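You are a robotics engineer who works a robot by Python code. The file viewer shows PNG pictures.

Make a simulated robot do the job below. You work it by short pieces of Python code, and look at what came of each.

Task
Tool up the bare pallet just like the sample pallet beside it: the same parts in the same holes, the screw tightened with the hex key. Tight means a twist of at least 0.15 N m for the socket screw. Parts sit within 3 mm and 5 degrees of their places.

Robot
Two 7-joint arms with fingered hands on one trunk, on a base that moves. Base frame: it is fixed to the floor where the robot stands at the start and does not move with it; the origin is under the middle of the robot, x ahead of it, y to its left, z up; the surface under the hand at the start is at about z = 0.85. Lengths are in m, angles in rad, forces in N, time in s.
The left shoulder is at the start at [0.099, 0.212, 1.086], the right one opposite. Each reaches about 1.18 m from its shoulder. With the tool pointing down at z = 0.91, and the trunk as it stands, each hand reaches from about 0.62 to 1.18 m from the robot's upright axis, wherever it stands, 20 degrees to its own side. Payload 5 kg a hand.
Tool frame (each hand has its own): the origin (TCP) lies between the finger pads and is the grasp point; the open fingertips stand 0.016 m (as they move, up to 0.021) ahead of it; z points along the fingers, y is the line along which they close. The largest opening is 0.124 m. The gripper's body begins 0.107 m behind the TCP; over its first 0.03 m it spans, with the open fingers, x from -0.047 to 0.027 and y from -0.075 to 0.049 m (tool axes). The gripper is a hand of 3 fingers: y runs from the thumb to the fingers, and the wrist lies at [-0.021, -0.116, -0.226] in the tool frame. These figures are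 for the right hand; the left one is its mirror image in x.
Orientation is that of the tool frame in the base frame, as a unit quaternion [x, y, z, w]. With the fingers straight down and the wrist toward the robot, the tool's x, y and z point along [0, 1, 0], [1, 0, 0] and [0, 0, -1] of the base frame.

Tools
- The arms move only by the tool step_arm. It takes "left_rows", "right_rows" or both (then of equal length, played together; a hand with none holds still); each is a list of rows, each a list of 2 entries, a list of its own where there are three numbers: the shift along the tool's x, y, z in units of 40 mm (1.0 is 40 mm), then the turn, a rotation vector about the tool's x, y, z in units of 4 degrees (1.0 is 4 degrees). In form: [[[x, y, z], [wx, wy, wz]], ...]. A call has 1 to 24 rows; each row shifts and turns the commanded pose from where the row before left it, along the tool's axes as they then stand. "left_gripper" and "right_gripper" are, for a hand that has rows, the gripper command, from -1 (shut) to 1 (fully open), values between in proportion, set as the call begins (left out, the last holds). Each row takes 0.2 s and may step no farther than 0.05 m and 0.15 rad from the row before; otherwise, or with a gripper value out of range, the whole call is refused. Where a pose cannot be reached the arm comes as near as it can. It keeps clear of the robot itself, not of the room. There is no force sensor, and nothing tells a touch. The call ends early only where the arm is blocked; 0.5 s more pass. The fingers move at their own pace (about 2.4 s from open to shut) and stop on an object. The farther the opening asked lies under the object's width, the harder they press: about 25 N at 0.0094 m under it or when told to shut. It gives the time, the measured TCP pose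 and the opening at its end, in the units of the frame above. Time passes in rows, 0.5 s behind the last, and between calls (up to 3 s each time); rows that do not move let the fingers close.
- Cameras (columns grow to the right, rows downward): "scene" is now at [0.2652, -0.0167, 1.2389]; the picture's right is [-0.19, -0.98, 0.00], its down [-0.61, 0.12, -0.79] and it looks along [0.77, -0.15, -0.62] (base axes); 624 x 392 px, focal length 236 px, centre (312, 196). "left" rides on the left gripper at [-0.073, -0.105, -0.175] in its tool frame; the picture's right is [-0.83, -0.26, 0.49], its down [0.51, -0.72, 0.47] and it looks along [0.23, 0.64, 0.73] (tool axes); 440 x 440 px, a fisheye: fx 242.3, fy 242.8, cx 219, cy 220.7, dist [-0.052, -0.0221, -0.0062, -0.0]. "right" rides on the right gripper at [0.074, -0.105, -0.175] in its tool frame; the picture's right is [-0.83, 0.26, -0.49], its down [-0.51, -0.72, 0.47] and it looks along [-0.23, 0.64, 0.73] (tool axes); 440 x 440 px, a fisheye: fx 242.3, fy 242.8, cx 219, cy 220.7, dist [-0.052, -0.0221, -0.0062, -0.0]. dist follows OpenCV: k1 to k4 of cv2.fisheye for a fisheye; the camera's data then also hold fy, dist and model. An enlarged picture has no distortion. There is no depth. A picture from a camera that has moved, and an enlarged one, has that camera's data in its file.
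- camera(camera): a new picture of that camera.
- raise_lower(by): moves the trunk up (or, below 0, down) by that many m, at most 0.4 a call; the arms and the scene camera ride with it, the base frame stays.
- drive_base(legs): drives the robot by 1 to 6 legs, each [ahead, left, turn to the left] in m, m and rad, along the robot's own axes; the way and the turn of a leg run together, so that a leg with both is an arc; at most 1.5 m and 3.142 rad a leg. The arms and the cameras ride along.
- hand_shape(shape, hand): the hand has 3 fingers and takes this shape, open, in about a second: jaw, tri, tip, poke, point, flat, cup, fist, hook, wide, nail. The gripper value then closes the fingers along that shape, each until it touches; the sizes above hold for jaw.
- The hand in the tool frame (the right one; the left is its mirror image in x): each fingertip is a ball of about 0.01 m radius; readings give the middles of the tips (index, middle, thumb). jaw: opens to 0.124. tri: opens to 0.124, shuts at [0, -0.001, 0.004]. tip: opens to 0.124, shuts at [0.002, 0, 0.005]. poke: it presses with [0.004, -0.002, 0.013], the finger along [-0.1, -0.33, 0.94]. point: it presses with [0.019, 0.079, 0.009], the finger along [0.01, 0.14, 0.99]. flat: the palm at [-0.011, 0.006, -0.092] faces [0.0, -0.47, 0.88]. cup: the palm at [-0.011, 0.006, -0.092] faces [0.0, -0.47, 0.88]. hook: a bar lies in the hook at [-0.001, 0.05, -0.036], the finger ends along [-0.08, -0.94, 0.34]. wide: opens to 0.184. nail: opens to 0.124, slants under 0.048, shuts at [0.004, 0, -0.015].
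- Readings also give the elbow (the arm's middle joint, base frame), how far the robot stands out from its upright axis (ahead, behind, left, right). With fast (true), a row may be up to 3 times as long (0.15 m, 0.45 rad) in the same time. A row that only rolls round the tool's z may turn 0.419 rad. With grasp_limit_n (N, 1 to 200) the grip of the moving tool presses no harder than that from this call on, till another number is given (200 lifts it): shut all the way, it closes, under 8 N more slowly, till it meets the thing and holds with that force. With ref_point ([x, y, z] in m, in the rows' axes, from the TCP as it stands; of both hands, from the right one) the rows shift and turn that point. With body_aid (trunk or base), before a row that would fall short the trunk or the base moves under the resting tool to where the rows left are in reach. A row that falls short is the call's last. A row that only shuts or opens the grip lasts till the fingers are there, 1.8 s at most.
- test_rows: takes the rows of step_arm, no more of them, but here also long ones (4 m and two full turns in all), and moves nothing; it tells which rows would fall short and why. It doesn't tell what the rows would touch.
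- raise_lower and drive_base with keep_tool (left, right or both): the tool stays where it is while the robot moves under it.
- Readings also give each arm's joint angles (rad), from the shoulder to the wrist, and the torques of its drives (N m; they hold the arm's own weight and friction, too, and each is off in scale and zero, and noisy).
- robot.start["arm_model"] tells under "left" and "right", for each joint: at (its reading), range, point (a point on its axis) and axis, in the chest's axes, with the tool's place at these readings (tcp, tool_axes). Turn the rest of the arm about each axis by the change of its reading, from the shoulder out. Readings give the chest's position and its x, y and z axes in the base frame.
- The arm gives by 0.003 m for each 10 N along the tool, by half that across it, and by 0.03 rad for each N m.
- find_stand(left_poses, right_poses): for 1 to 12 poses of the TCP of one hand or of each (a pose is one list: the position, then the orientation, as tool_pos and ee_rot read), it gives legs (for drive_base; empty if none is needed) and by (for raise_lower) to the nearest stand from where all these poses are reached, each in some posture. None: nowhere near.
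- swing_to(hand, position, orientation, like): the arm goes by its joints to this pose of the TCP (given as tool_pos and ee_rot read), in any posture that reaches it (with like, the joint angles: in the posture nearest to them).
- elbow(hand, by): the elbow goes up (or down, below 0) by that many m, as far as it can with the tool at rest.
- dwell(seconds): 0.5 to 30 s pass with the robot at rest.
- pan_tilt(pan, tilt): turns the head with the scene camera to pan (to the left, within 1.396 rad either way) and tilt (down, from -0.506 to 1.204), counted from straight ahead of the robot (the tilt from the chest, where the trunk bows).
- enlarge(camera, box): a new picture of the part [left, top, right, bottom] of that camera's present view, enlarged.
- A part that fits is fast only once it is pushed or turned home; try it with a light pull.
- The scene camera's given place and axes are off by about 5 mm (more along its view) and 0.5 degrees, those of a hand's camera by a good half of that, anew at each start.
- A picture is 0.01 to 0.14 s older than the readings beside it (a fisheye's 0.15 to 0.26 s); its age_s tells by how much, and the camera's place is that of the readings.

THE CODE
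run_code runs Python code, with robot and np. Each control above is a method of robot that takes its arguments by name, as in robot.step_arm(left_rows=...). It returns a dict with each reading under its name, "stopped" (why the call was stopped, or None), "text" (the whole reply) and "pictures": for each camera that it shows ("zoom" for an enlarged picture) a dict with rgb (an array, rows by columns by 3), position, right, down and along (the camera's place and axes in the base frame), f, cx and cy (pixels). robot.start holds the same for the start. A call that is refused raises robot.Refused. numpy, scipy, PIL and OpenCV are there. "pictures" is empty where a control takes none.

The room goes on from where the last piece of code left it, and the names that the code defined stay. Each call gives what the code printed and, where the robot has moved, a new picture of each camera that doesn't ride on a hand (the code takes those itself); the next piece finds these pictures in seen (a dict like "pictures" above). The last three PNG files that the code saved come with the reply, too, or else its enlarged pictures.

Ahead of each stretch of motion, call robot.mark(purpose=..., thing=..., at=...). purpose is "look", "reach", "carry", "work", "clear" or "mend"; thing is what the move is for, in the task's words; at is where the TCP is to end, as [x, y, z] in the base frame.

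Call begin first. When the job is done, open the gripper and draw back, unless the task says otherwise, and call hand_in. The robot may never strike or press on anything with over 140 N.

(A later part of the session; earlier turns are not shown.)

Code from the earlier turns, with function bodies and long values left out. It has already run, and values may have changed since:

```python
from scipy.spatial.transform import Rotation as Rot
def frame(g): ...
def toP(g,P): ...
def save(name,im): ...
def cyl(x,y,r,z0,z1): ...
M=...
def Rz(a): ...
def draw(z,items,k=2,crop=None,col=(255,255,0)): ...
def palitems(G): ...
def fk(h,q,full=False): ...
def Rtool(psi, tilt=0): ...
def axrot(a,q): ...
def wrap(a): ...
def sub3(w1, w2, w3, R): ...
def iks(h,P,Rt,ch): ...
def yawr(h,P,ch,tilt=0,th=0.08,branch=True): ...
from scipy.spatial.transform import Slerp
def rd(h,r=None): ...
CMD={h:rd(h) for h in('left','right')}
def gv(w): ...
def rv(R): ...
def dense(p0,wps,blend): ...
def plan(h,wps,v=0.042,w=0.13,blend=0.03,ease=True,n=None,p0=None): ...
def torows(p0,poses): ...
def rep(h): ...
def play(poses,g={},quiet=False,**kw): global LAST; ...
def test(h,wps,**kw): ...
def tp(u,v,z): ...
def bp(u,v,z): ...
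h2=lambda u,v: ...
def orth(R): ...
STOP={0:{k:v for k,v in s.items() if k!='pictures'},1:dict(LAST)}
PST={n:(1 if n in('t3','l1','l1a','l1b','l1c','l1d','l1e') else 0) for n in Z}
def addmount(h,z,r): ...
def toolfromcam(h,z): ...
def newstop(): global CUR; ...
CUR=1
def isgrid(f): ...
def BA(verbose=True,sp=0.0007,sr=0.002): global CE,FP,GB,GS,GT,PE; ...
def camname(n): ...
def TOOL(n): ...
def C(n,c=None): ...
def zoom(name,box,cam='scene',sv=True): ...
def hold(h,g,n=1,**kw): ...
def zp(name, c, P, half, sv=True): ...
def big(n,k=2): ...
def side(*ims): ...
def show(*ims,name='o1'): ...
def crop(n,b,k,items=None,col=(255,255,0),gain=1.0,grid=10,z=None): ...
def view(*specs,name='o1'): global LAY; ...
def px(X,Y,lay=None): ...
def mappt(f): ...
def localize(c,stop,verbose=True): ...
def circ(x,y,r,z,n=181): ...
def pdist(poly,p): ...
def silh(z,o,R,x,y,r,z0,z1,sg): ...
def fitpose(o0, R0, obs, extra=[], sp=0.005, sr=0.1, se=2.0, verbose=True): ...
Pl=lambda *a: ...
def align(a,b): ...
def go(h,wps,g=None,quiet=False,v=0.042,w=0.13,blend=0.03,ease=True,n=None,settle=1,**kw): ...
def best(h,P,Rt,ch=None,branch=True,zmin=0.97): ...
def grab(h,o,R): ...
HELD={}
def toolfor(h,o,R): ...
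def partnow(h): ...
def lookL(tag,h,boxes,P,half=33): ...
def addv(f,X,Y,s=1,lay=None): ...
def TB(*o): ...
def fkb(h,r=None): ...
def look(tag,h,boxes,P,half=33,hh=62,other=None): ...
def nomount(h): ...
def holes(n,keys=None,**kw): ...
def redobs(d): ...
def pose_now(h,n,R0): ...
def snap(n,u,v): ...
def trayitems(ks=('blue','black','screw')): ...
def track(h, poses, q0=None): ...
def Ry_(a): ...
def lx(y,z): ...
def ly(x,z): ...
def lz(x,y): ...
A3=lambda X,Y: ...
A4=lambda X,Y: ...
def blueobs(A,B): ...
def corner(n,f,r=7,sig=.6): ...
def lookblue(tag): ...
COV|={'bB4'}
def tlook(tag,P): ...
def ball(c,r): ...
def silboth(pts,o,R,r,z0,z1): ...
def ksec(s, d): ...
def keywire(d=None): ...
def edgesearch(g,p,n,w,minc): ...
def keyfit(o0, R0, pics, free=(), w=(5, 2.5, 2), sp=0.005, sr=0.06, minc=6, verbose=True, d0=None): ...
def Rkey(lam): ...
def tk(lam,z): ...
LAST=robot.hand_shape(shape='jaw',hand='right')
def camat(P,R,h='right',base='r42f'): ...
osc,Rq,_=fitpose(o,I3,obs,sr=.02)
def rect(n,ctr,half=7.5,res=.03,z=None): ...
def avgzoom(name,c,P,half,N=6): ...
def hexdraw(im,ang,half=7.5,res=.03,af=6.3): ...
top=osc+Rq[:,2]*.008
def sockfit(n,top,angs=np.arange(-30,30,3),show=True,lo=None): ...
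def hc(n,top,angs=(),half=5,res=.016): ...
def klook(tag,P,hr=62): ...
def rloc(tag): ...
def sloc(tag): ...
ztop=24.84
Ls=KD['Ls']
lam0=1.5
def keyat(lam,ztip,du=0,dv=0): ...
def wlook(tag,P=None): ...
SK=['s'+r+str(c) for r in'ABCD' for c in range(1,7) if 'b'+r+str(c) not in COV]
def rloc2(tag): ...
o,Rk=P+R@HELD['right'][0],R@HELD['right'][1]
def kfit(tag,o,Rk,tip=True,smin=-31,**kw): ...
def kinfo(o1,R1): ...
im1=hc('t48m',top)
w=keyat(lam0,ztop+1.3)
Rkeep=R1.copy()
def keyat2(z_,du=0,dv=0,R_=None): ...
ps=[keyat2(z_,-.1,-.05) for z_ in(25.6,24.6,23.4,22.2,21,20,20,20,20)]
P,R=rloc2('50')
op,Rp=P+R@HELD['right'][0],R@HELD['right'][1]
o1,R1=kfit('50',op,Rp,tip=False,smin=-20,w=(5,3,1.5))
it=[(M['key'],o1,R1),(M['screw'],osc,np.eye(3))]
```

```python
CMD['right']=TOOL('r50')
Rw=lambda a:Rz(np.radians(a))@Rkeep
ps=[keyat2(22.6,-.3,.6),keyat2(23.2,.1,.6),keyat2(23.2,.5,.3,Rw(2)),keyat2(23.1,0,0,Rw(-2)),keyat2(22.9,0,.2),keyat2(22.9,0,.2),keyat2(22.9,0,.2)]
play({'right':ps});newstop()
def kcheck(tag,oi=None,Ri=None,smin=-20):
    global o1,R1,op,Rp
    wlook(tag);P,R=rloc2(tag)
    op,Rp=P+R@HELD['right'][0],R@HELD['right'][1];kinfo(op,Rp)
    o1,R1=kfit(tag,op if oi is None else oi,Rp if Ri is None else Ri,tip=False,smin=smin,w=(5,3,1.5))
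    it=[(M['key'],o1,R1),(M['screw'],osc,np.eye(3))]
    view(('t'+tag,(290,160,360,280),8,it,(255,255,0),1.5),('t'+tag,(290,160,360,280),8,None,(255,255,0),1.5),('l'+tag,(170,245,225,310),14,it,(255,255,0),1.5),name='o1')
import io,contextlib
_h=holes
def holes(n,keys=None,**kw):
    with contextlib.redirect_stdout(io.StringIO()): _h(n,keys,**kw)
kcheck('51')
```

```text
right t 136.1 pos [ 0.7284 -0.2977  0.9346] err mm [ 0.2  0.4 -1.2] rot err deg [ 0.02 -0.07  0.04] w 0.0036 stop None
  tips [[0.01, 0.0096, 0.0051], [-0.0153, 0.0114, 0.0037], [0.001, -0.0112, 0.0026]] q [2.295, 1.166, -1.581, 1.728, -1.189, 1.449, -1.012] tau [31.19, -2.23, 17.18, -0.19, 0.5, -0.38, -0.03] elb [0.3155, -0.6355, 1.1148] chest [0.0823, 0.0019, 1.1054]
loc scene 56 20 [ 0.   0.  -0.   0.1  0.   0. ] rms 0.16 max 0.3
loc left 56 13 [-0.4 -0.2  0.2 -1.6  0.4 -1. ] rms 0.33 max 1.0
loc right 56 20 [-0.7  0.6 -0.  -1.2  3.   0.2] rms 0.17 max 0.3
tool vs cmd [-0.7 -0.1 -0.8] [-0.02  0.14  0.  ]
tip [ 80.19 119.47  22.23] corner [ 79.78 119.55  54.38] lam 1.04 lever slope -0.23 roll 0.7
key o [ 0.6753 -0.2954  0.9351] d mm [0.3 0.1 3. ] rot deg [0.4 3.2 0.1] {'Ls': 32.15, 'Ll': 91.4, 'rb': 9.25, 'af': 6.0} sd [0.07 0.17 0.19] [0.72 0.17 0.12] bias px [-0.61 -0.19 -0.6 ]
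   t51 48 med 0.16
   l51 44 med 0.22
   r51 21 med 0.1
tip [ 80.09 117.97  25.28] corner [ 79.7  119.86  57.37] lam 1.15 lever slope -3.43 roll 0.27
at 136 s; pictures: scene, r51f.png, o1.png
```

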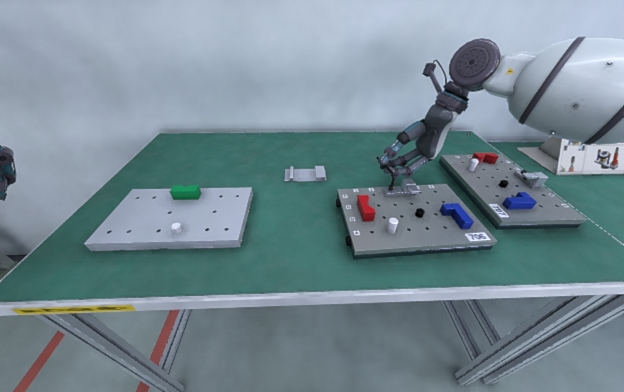

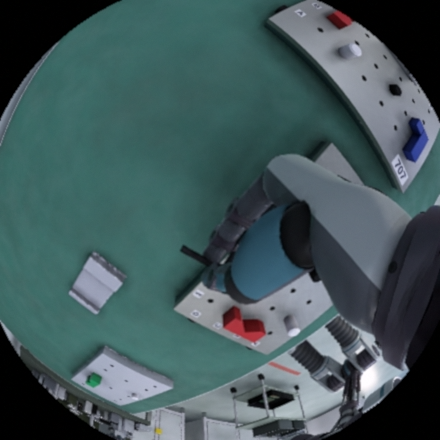

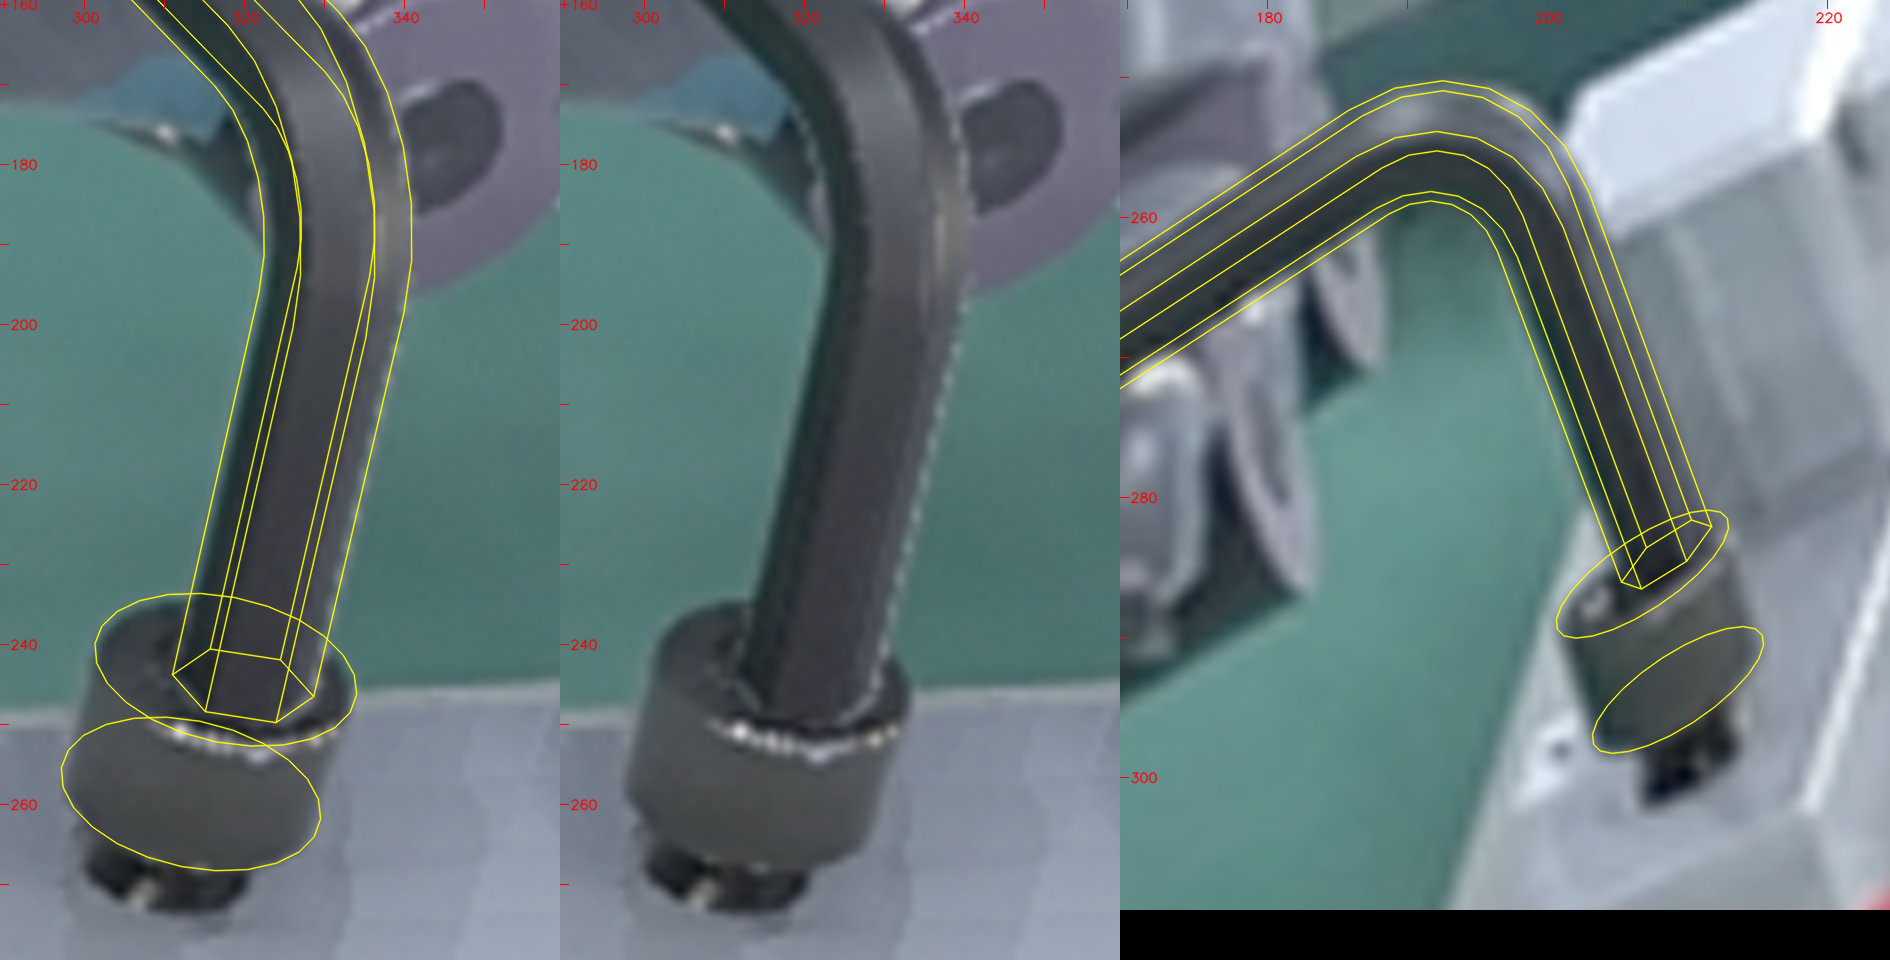

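```python
CMD['right']=TOOL('r51');P0,R0=CMD['right'];FB=frame(GB)[1]
ps=[(P0+FB@np.array([-.05*k/4,d,0])/1000,R0) for k,d in enumerate((.7,1.3,1.8,2.3,2.3,2.3,2.3))]
play({'right':ps});newstop()
kcheck('52')
```

```text
right t 137.6 pos [ 0.7303 -0.2977  0.9342] err mm [ 0.5  0.6 -0.8] rot err deg [ 0.05 -0.2   0.03] w 0.003 stop None
  tips [[0.01, 0.0096, 0.0051], [-0.016, 0.0107, 0.0053], [0.001, -0.0112, 0.0026]] q [2.295, 1.162, -1.581, 1.721, -1.189, 1.45, -1.014] tau [31.94, -2.34, 17.9, -0.07, 0.46, -0.66, 0.0] elb [0.3194, -0.6382, 1.1196] chest [0.082, 0.0017, 1.1055]
loc scene 57 20 [-0.   0.   0.   0.  -0.1 -0. ] rms 0.1 max 0.2
loc left 57 14 [-0.4 -0.2  0.2 -1.5  0.1 -0.5] rms 0.21 max 0.5
loc right 57 20 [-1.1  1.9 -0.2  0.1  3.6  0. ] rms 0.17 max 0.4
tool vs cmd [ 0.  -0.1 -0.1] [-0.    0.01  0.03]
tip [ 80.26 121.82  22.16] corner [ 79.85 121.91  54.3 ] lam 1.07 lever slope -0.23 roll 0.7
key o [ 0.6772 -0.2955  0.9346] d mm [-0.1  0.3  2.6] rot deg [ 0.2  2.6 -0.3] {'Ls': 32.15, 'Ll': 91.4, 'rb': 9.25, 'af': 6.0} sd [0.07 0.16 0.17] [0.68 0.14 0.1 ] bias px [-0.58 -0.12 -0.66]
   t52 48 med 0.16
   l52 44 med 0.1
   r52 21 med 0.06
tip [ 79.99 120.2   24.75] corner [ 79.57 121.75  56.85] lam 0.8 lever slope -2.83 roll 0.41
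at 138 s; pictures: scene, r52f.png, o1.png
```

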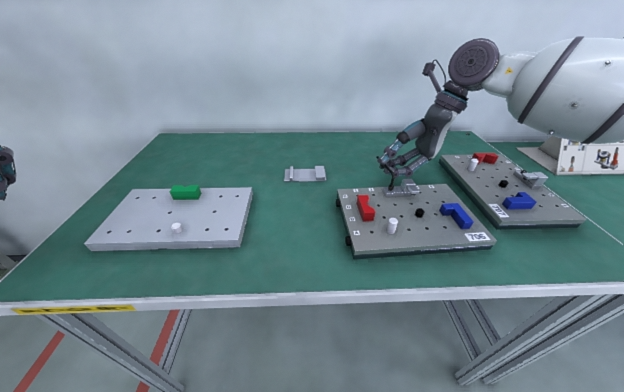

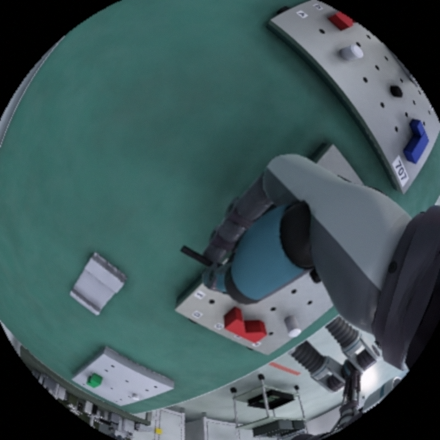

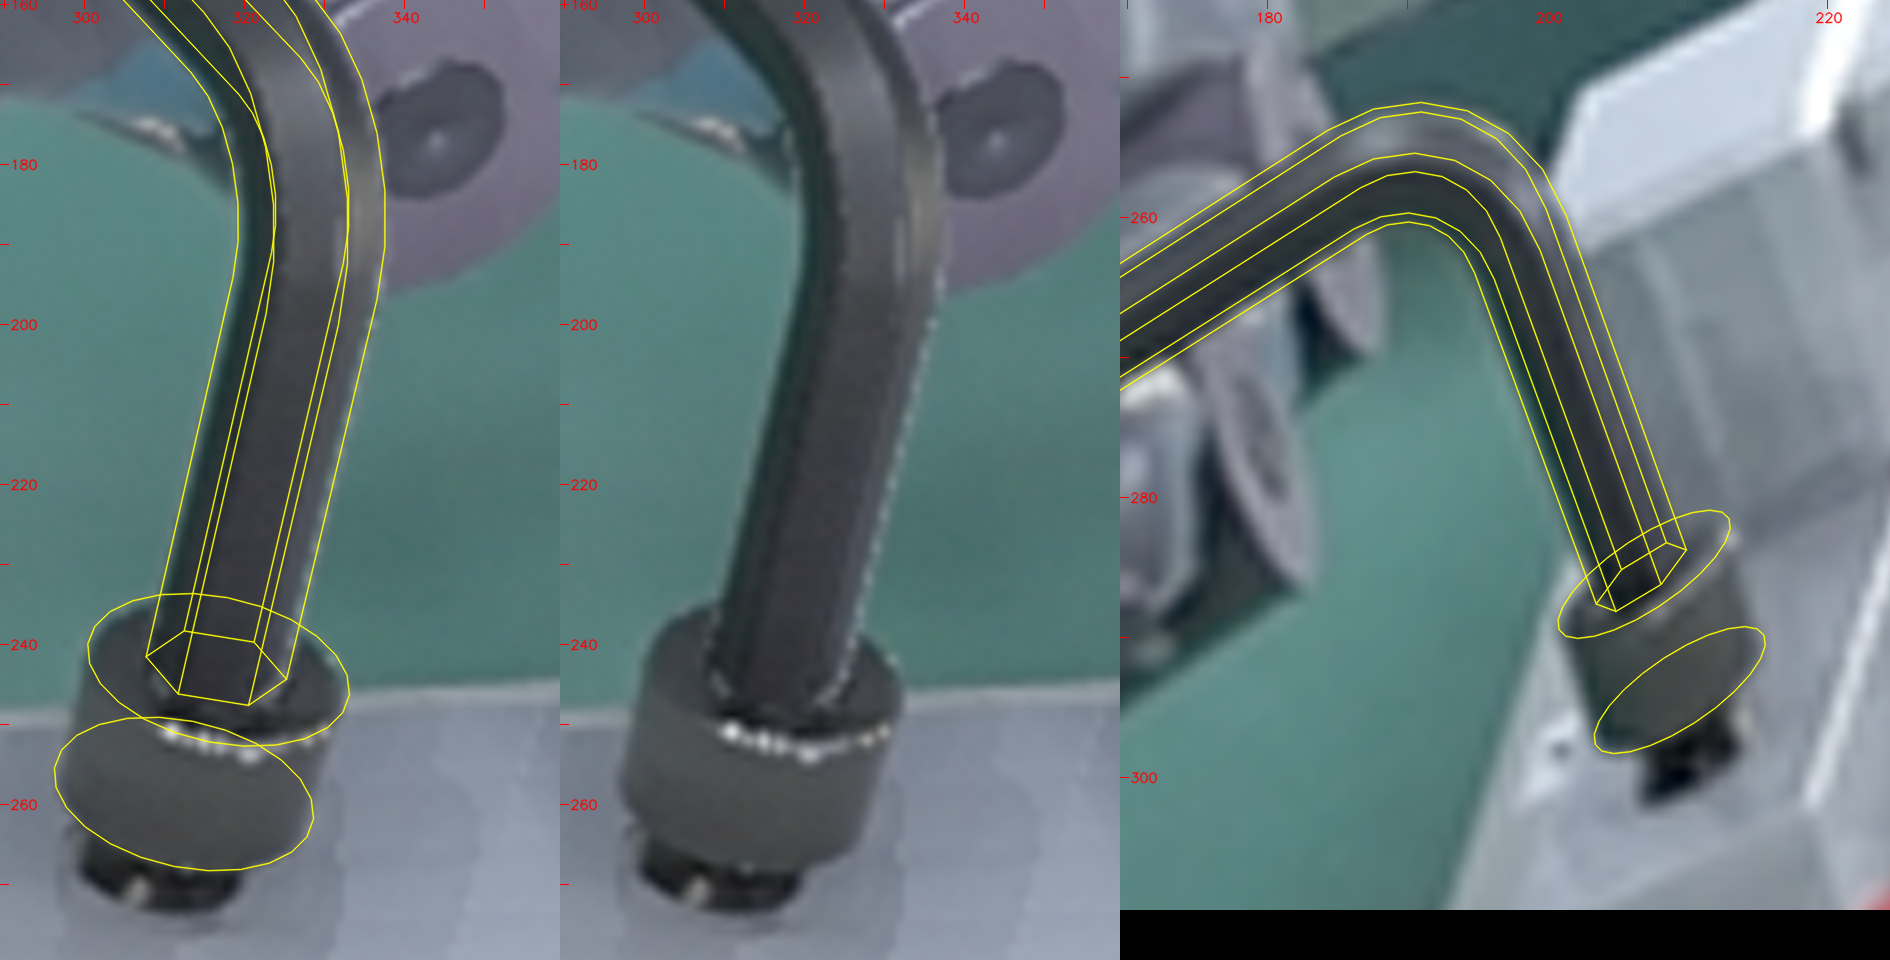

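```python
CMD['right']=TOOL('r52');grab('right',o1,R1)
Sl=Slerp([0,1],Rot.from_matrix([R1,Rkey(1.0)]))
ps=[keyat2(z_,0,dv,Sl(t).as_matrix()) for z_,t,dv in((24,.25,.2),(23.2,.5,.2),(22.4,.75,.2),(21.6,1,.2),(21,1,.2),(21,1,.2),(21,1,.2),(21,1,.2))]
play({'right':ps});newstop()
kcheck('53')
```

```text
right t 139.3 pos [ 0.7287 -0.2995  0.9334] err mm [ 0.5 -0.9 -0.4] rot err deg [ 0.16 -0.06 -0.12] w 0.0027 stop None
  tips [[0.01, 0.0096, 0.0051], [-0.016, 0.0107, 0.0053], [-0.0002, -0.0106, 0.003]] q [2.283, 1.187, -1.573, 1.751, -1.21, 1.405, -1.026] tau [30.44, -2.08, 17.71, 0.1, 0.45, -0.5, -0.13] elb [0.3065, -0.6429, 1.1098] chest [0.082, 0.0017, 1.1055]
loc scene 58 20 [-0.  -0.   0.1  0.  -0.1 -0.1] rms 0.12 max 0.3
loc left 58 14 [-0.3 -0.2  0.1 -1.5  0.1 -0.5] rms 0.2 max 0.4
loc right 58 20 [-0.7  1.4 -0.2 -0.2  3.2  2.1] rms 0.18 max 0.4
tool vs cmd [ 0.2 -0.5 -0.6] [ 0.14  0.1  -0.09]
tip [ 80.35 120.35  20.47] corner [ 80.42 120.41  52.62] lam 0.91 lever slope -0.1 roll -0.15
key o [ 0.6756 -0.2962  0.9303] d mm [-0.2  0.   0. ] rot deg [ 0.5  0.  -0. ] {'Ls': 32.15, 'Ll': 91.4, 'rb': 9.25, 'af': 6.0} sd [0.08 0.16 0.19] [0.69 0.14 0.12] bias px [-0.58 -0.12 -0.65]
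   t53 53 med 0.15
   l53 46 med 0.1
   r53 21 med 0.08
tip [ 80.07 120.11  20.49] corner [ 80.41 120.22  52.64] lam 0.87 lever slope -0.13 roll -0.62
at 139 s; pictures: scene, r53f.png, o1.png
```

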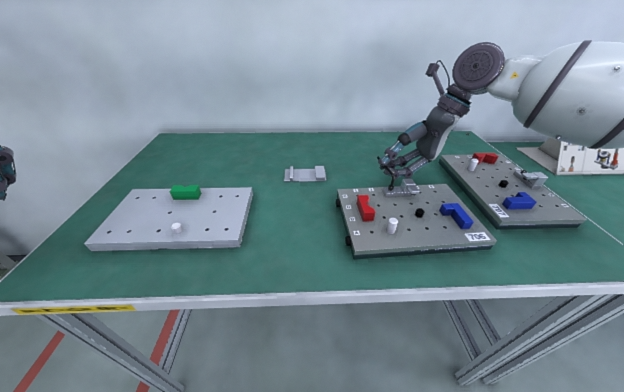

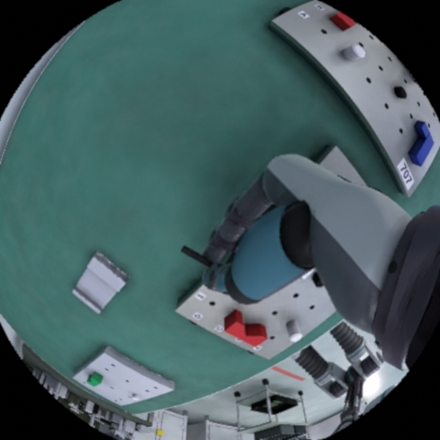

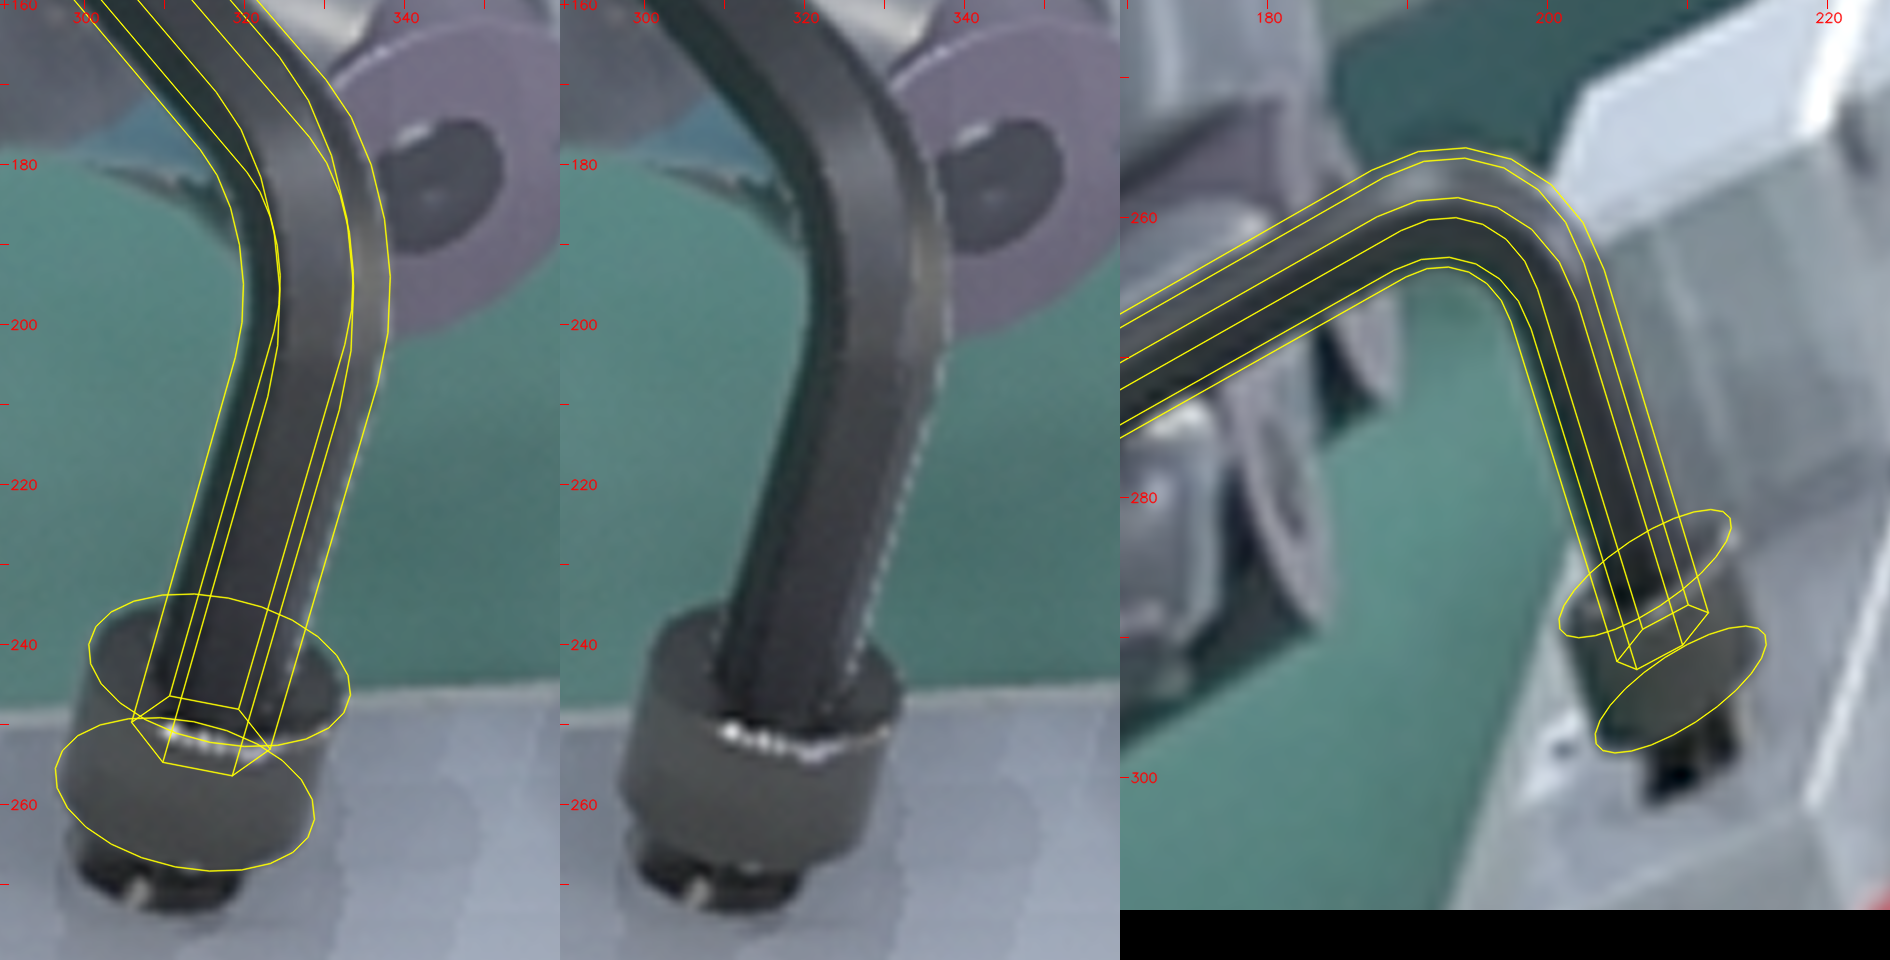

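```python
CMD['right']=TOOL('r53');grab('right',o1,R1)
ps=[keyat2(z_,0,.05,Rkey(1.0)) for z_ in(19.7,18.9,18.2,18.2,18.2,18.2)]
play({'right':ps});newstop()
kcheck('54')
```

```text
right t 140.6 pos [ 0.7286 -0.2982  0.932 ] err mm [0.4 0.3 1. ] rot err deg [ 0.07 -0.38 -0.24] w 0.0027 stop None
  tips [[0.01, 0.0096, 0.0051], [-0.0158, 0.0104, 0.0051], [-0.0002, -0.0106, 0.003]] q [2.285, 1.183, -1.573, 1.758, -1.222, 1.403, -1.019] tau [30.1, -2.9, 17.59, 0.38, 0.51, -0.43, -0.07] elb [0.3115, -0.6403, 1.1126] chest [0.082, 0.0017, 1.1055]
loc scene 59 20 [-0.   0.   0.1  0.  -0.1 -0.1] rms 0.11 max 0.3
loc left 59 15 [-0.3 -0.1  0.2 -1.6  0.2 -0.6] rms 0.3 max 1.0
loc right 59 20 [-1.4  1.4  0.5 -1.5  3.6 -0. ] rms 0.17 max 0.3
tool vs cmd [0.5 1.1 1.2] [-0.   -0.15 -0.1 ]
tip [ 78.78 120.51  19.25] corner [ 78.79 120.43  51.4 ] lam 0.9 lever slope 0.15 roll 0.0
key o [ 0.6761 -0.2955  0.9303] d mm [ 0.1 -0.9  1.2] rot deg [-0.6  1.2  0.9] {'Ls': 32.15, 'Ll': 91.4, 'rb': 9.25, 'af': 6.0} sd [0.06 0.17 0.19] [0.68 0.15 0.12] bias px [-0.64 -0.11 -0.65]
   t54 51 med 0.18
   l54 45 med 0.1
   r54 21 med 0.08
tip [ 80.08 120.06  20.5 ] corner [ 79.68 120.59  52.64] lam 1.8 lever slope -1.03 roll 0.57
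at 141 s; pictures: scene, r54f.png, o1.png
```

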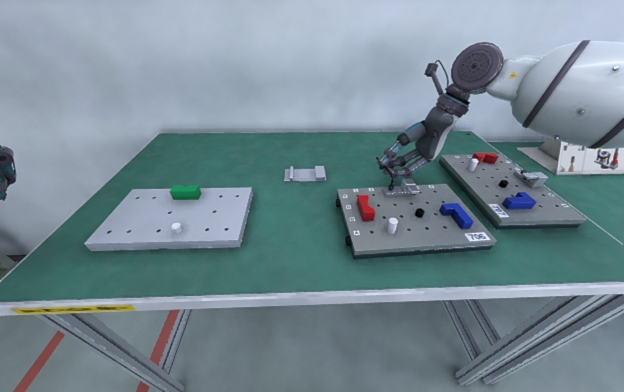

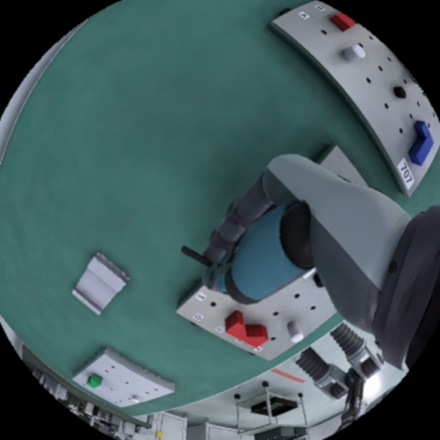

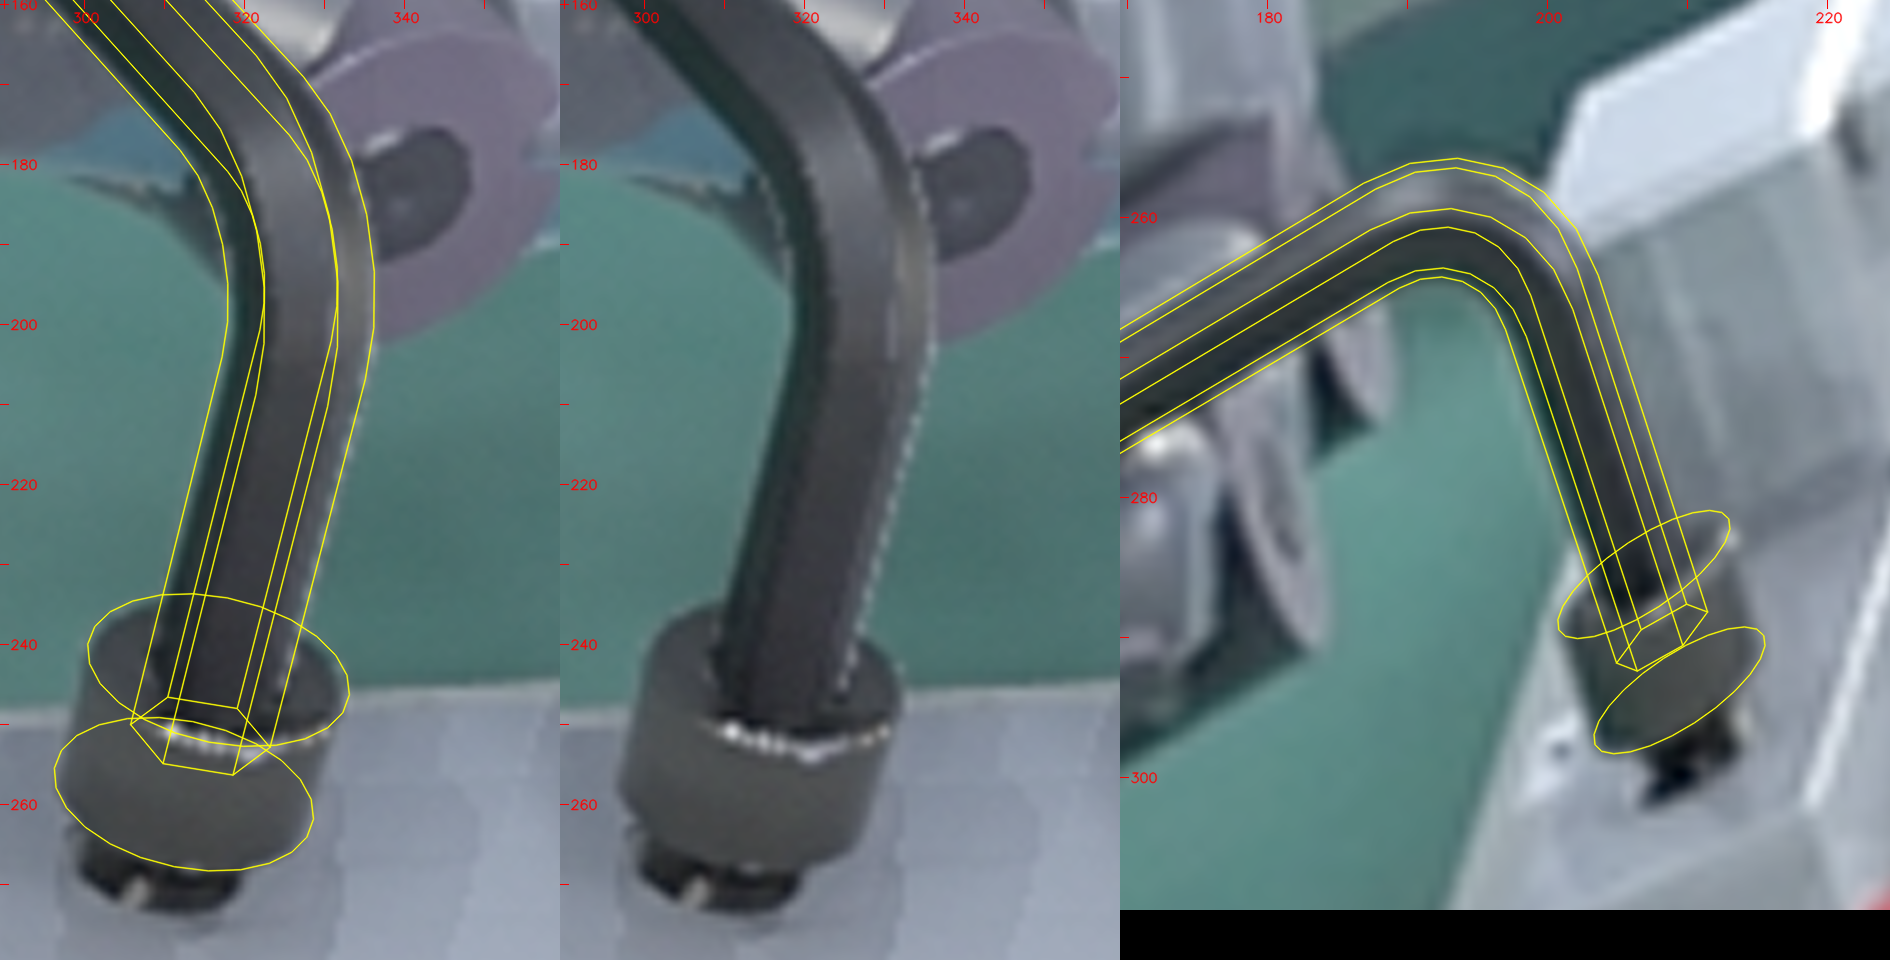

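```python
CMD['right']=TOOL('r54');grab('right',o1,R1);GRIPREL=(HELD['right'][0].copy(),HELD['right'][1].copy())
robot.mark(purpose='clear',thing='hex key',at=CMD['right'][0].tolist())
play({'right':[CMD['right']]*4},{'right':gv(.018)});newstop()
Rt_=Rot.from_rotvec(np.radians(3)*np.array([0,1,0])).as_matrix()@R1
kcheck('55',bp(80,120,20.5)-Rt_[:,2]*Ls/1000,Rt_)
view(('t55',(220,60,480,280),4,[(M['key'],o1,R1)],(255,255,0),1.3),('l55',(100,220,240,320),6,None,(255,255,0),1.3),name='o2')
```

```text
right t 142.4 pos [ 0.7286 -0.298   0.9317] err mm [-0.1 -0.6 -0.5] rot err deg [-0.03 -0.29 -0.04] w 0.0201 stop None
  tips [[0.0087, 0.0186, 0.0055], [-0.0151, 0.0191, 0.0055], [0.0001, -0.0197, 0.0029]] q [2.285, 1.185, -1.574, 1.759, -1.222, 1.401, -1.019] tau [30.99, -1.91, 17.77, 0.19, 0.45, -0.63, -0.08] elb [0.3102, -0.64, 1.1164] chest [0.0821, 0.0017, 1.1055]
loc scene 60 20 [-0.  -0.   0.1  0.  -0.1 -0.1] rms 0.13 max 0.3
loc left 60 14 [-0.4 -0.2  0.1 -1.5  0.1 -0.5] rms 0.21 max 0.4
loc right 60 19 [-1.5  1.7  1.  -0.5  3.5  1.4] rms 0.17 max 0.4
tool vs cmd [ 0.   0.1 -0.4] [ 0.02 -0.09 -0.03]
tip [ 79.91 120.1   20.02] corner [ 79.53 120.58  52.15] lam 1.77 lever slope -0.93 roll 0.56
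key o [ 0.6781 -0.2955  0.9304] d mm [ 0.4 -0.   0.2] rot deg [-0.1  0.8  1.7] {'Ls': 32.15, 'Ll': 91.4, 'rb': 9.25, 'af': 6.0} sd [0.07 0.16 0.18] [0.66 0.13 0.09] bias px [-0.63 -0.14 -0.66]
   t55 44 med 0.15
   l55 47 med 0.1
   r55 21 med 0.07
tip [ 80.16 120.02  20.68] corner [ 79.43 122.62  52.72] lam 3.51 lever slope -4.79 roll 0.52
at 142 s; pictures: scene, r55f.png, o1.png, o2.png
```

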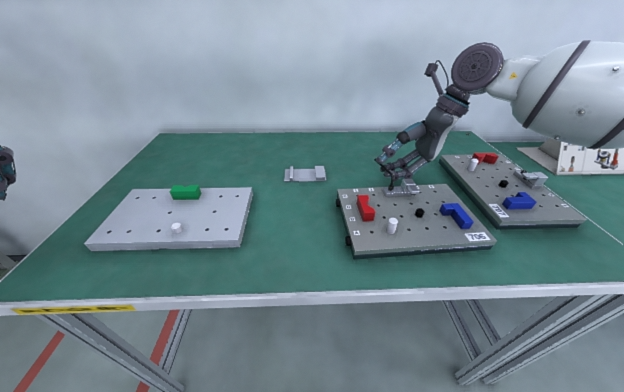

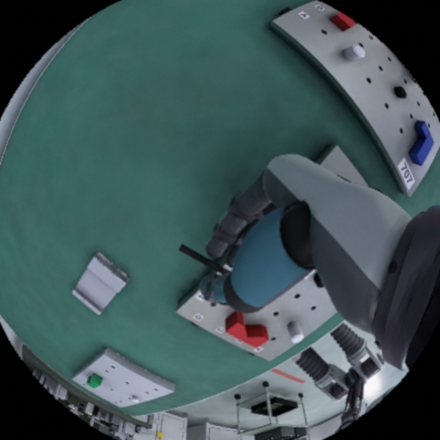

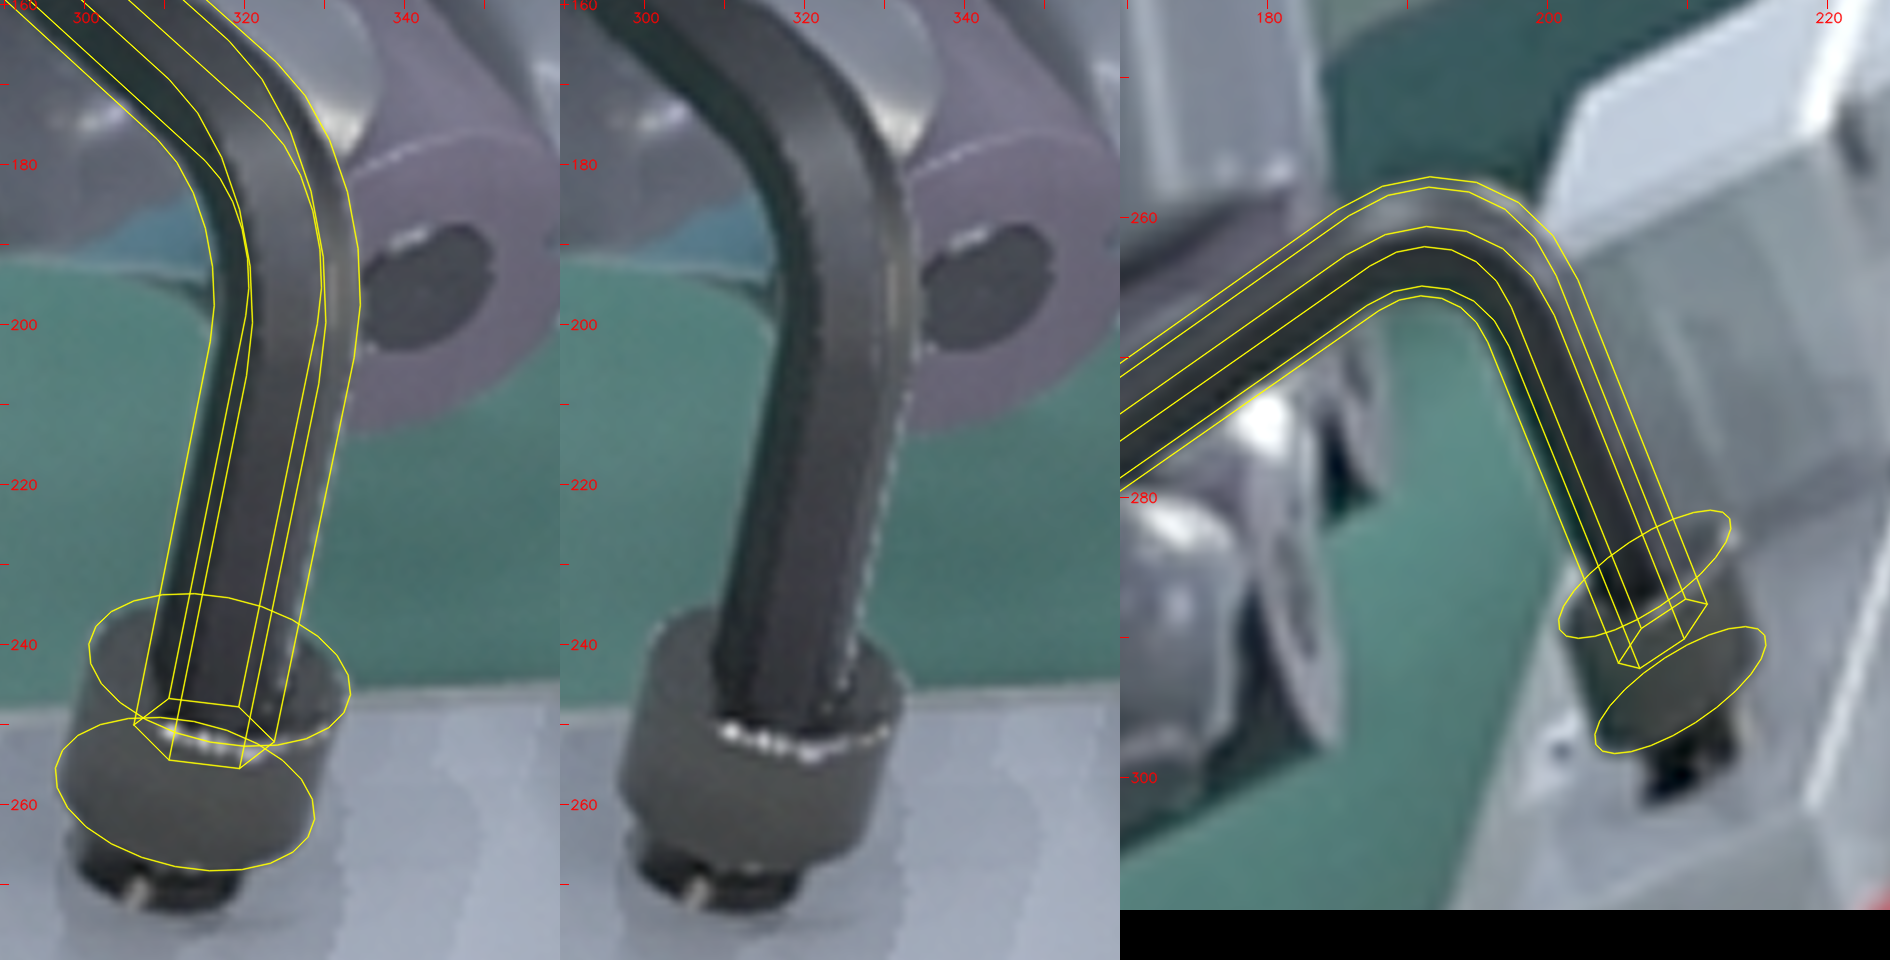

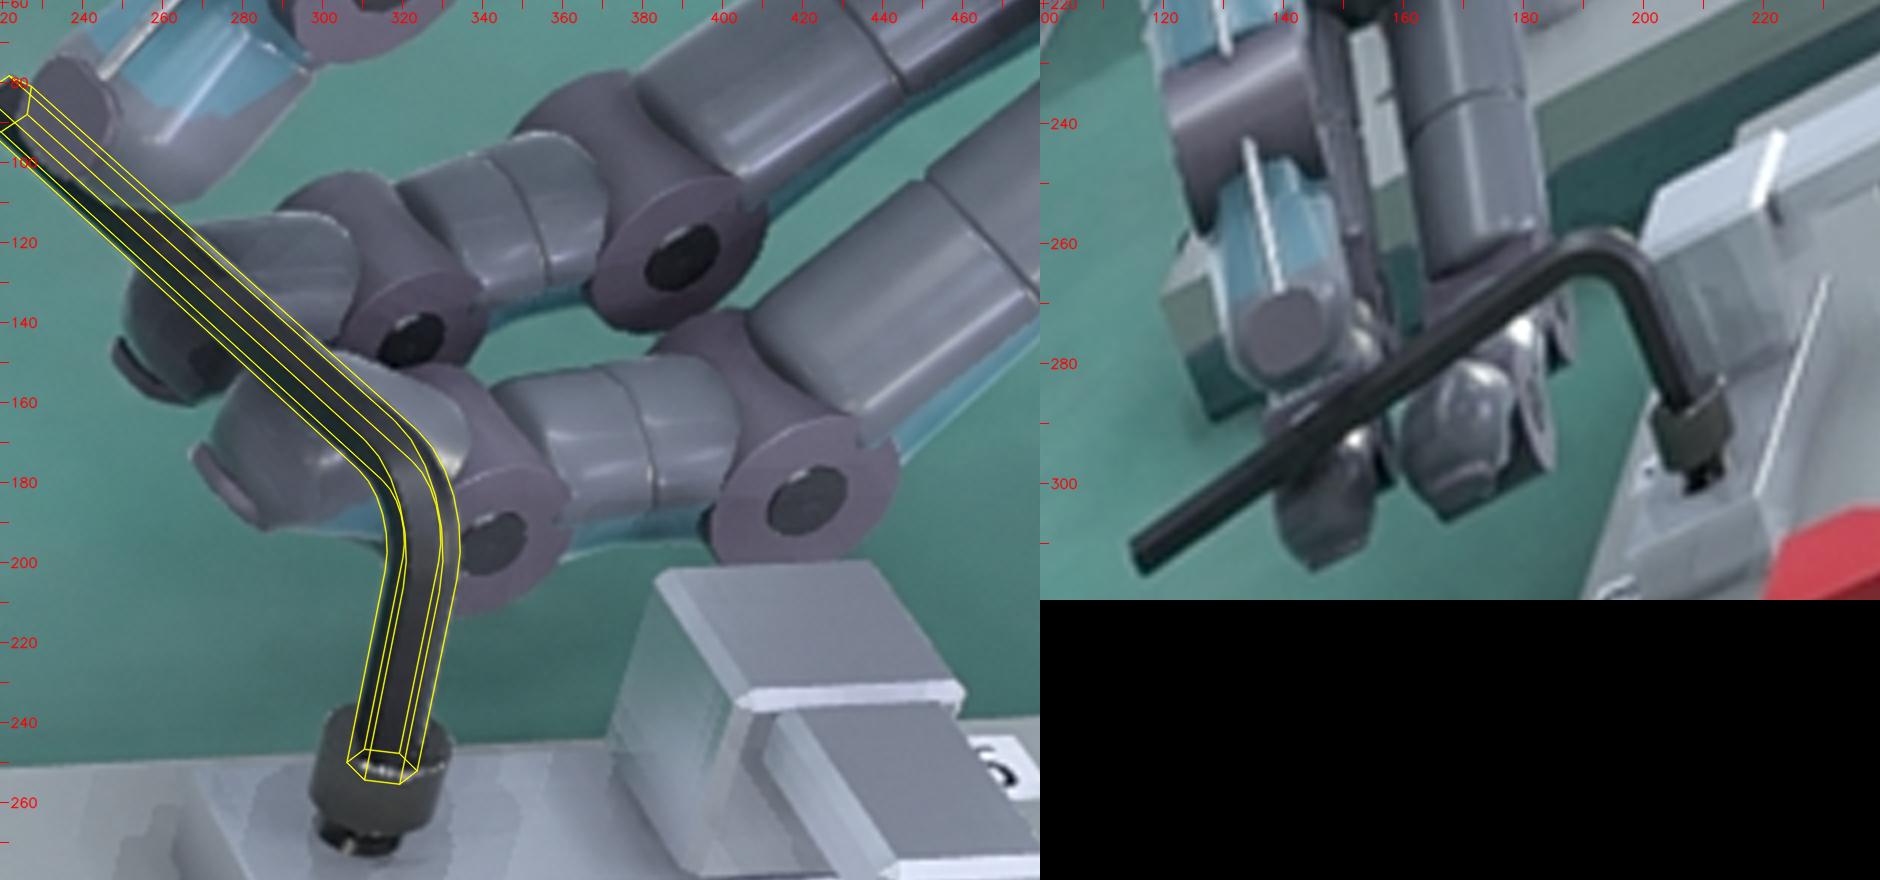

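```python
P,R=TOOL('r55')
for t in LAST['right_fingertips']:
    q=(P+R@t-o1)@R1*1000;print(q.round(1),np.hypot(q[1],q[2]).round(1))
P,R=TOOL('r54');o54,R54=P+R@GRIPREL[0],R@GRIPREL[1]
for t in STOP[PST['r54']]['right_fingertips']:
    q=(P+R@t-o54)@R54*1000;print(q.round(1),np.hypot(q[1],q[2]).round(1))
view(('r55',(90,100,290,280),5,None,(255,255,0),1.8),name='o1')
```

```text
[60.7 10.3 12.1] 15.9
[37.2  9.1 15.4] 17.9
[ 49.1  -7.6 -21. ] 22.3
[63.1  4.4  7.6] 8.7
[37.3  4.1  9.6] 10.5
[ 52.1  -4.4 -10.3] 11.2
at 142 s; pictures: o1.png
```

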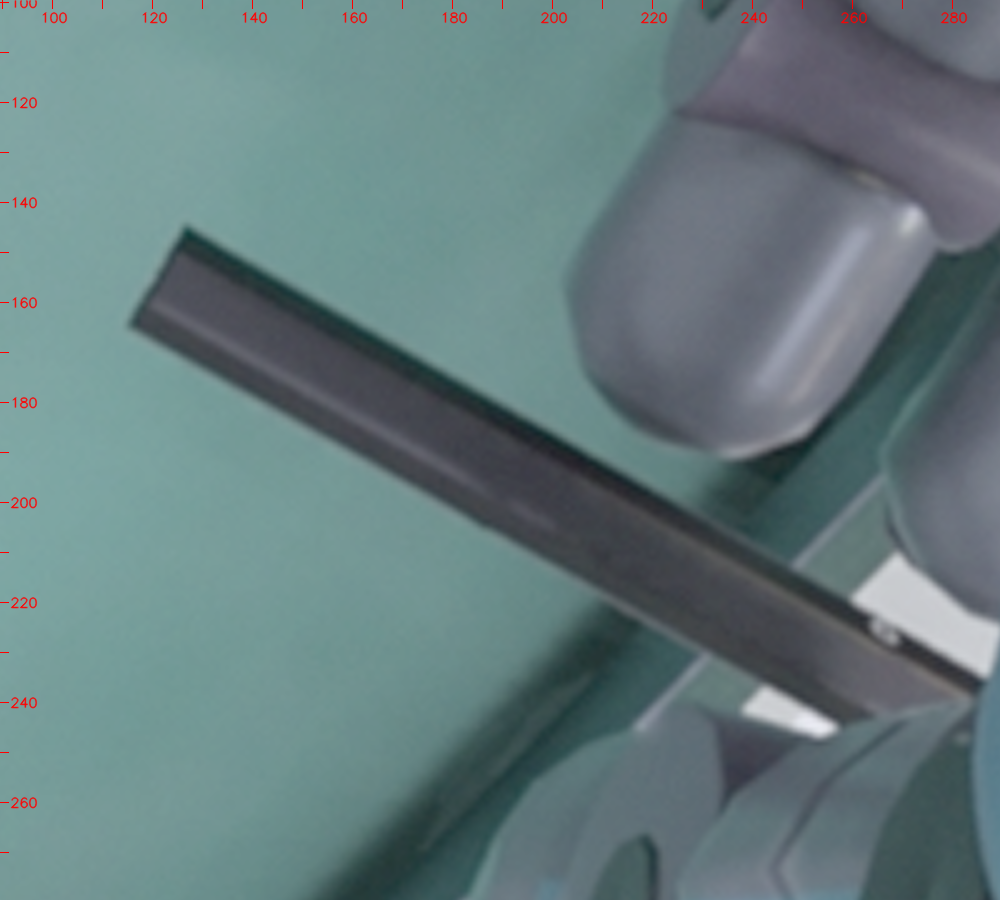

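```python
CMD['right']=TOOL('r55');D3=bp(80,120,0)
def cpt(th,r,z_): return D3+np.array([r*np.cos(np.radians(th)),r*np.sin(np.radians(th)),z_])/1000
tipP=np.array([.019,.0776,-.001])
for psi in(-88,-70,-50):
  for tl in(-20,-28):
    Rc_=Rtool(psi,tl);ps=[(cpt(th,82,46)-Rc_@tipP,Rc_) for th in range(30,-331,-20)];tr=track('right',ps)
    Q=np.array([t[0] for t in tr]);print(psi,tl,min(t[1] for t in tr),Q.min(0),Q.max(0))
```

```text
-88 -20 0.19 [ 2.58  0.73 -1.97  1.82 -1.52  1.71 -0.72] [ 2.76  1.09 -1.81  2.24 -1.36  1.81 -0.34]
-88 -28 0.2 [ 2.52  0.81 -1.91  1.81 -1.47  1.65 -0.77] [ 2.76  1.16 -1.72  2.23 -1.32  1.75 -0.41]
-70 -20 0.18 [ 2.53  0.8  -1.93  1.9  -1.61  1.7  -1.02] [ 2.78  1.16 -1.75  2.32 -1.43  1.76 -0.63]
-70 -28 0.23 [ 2.44  0.87 -1.78  1.85 -1.54  1.69 -1.09] [ 2.66  1.22 -1.61  2.28 -1.38  1.78 -0.71]
-50 -20 0.14 [ 2.46  0.89 -1.82  1.97 -1.68  1.7  -1.4 ] [ 2.7   1.27 -1.64  2.37 -1.52  1.74 -1.  ]
-50 -28 0.21 [ 2.45  0.92 -1.79  1.88 -1.56  1.66 -1.48] [ 2.69  1.28 -1.61  2.3  -1.42  1.73 -1.09]
at 142 s; pictures: none, as the robot has not moved
```

```python
Rcr=Rtool(-80,-26);P0,R0=CMD['right']
Pp=cpt(32,82,82)-Rcr@tipP
Rm=Slerp([0,1],Rot.from_matrix([R0,Rcr]))([.35]).as_matrix()
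w1=P0-R0[:,2]*.028
wps=[(w1,R0),(w1+[0,0,.05],Rm[0]),(Pp,Rcr)]
ps=plan('right',wps,v=.026,blend=.012);ps=[(P0-R0[:,2]*.008,R0)]+ps
tips=np.array(LAST['right_fingertips'])
for P_,R_ in ps:
    q=((P_+tips@R_.T)-o1)@R1*1000;print(P_,np.hypot(q[:,1],q[:,2]).round(1),q[:,2].round())
print(min(t[1] for t in track('right',ps)))
```

```text
[ 0.7286 -0.3042  0.9359] [19.  19.6 25. ] [  8.  11. -25.]
[ 0.7285 -0.3078  0.9381] [21.6 21.7 27.2] [  6.   9. -27.]
[ 0.7282 -0.3212  0.9569] [37.3 35.5 47.8] [-13.  -9. -45.]
[ 0.7282 -0.3213  0.9813] [52.7 50.4 69.6] [-38. -34. -68.]
[ 0.7268 -0.3079  0.9959] [58.7 56.1 81.1] [-53. -50. -81.]
[ 0.7243 -0.2836  0.9953] [53.3 50.3 83.3] [-53. -50. -80.]
[ 0.7217 -0.2593  0.9947] [57.8 54.5 92.6] [-53. -51. -78.]
[ 0.7192 -0.235   0.9941] [ 70.4  67.  106.9] [-54. -51. -76.]
[ 0.7166 -0.2108  0.9934] [ 87.8  84.2 124.7] [-54. -52. -74.]
[ 0.7149 -0.1938  0.993 ] [101.5  97.7 138.3] [-54. -52. -73.]
[ 0.7141 -0.1865  0.9928] [107.6 103.8 144.4] [-54. -52. -73.]
0.26
at 142 s; pictures: none, as the robot has not moved
```

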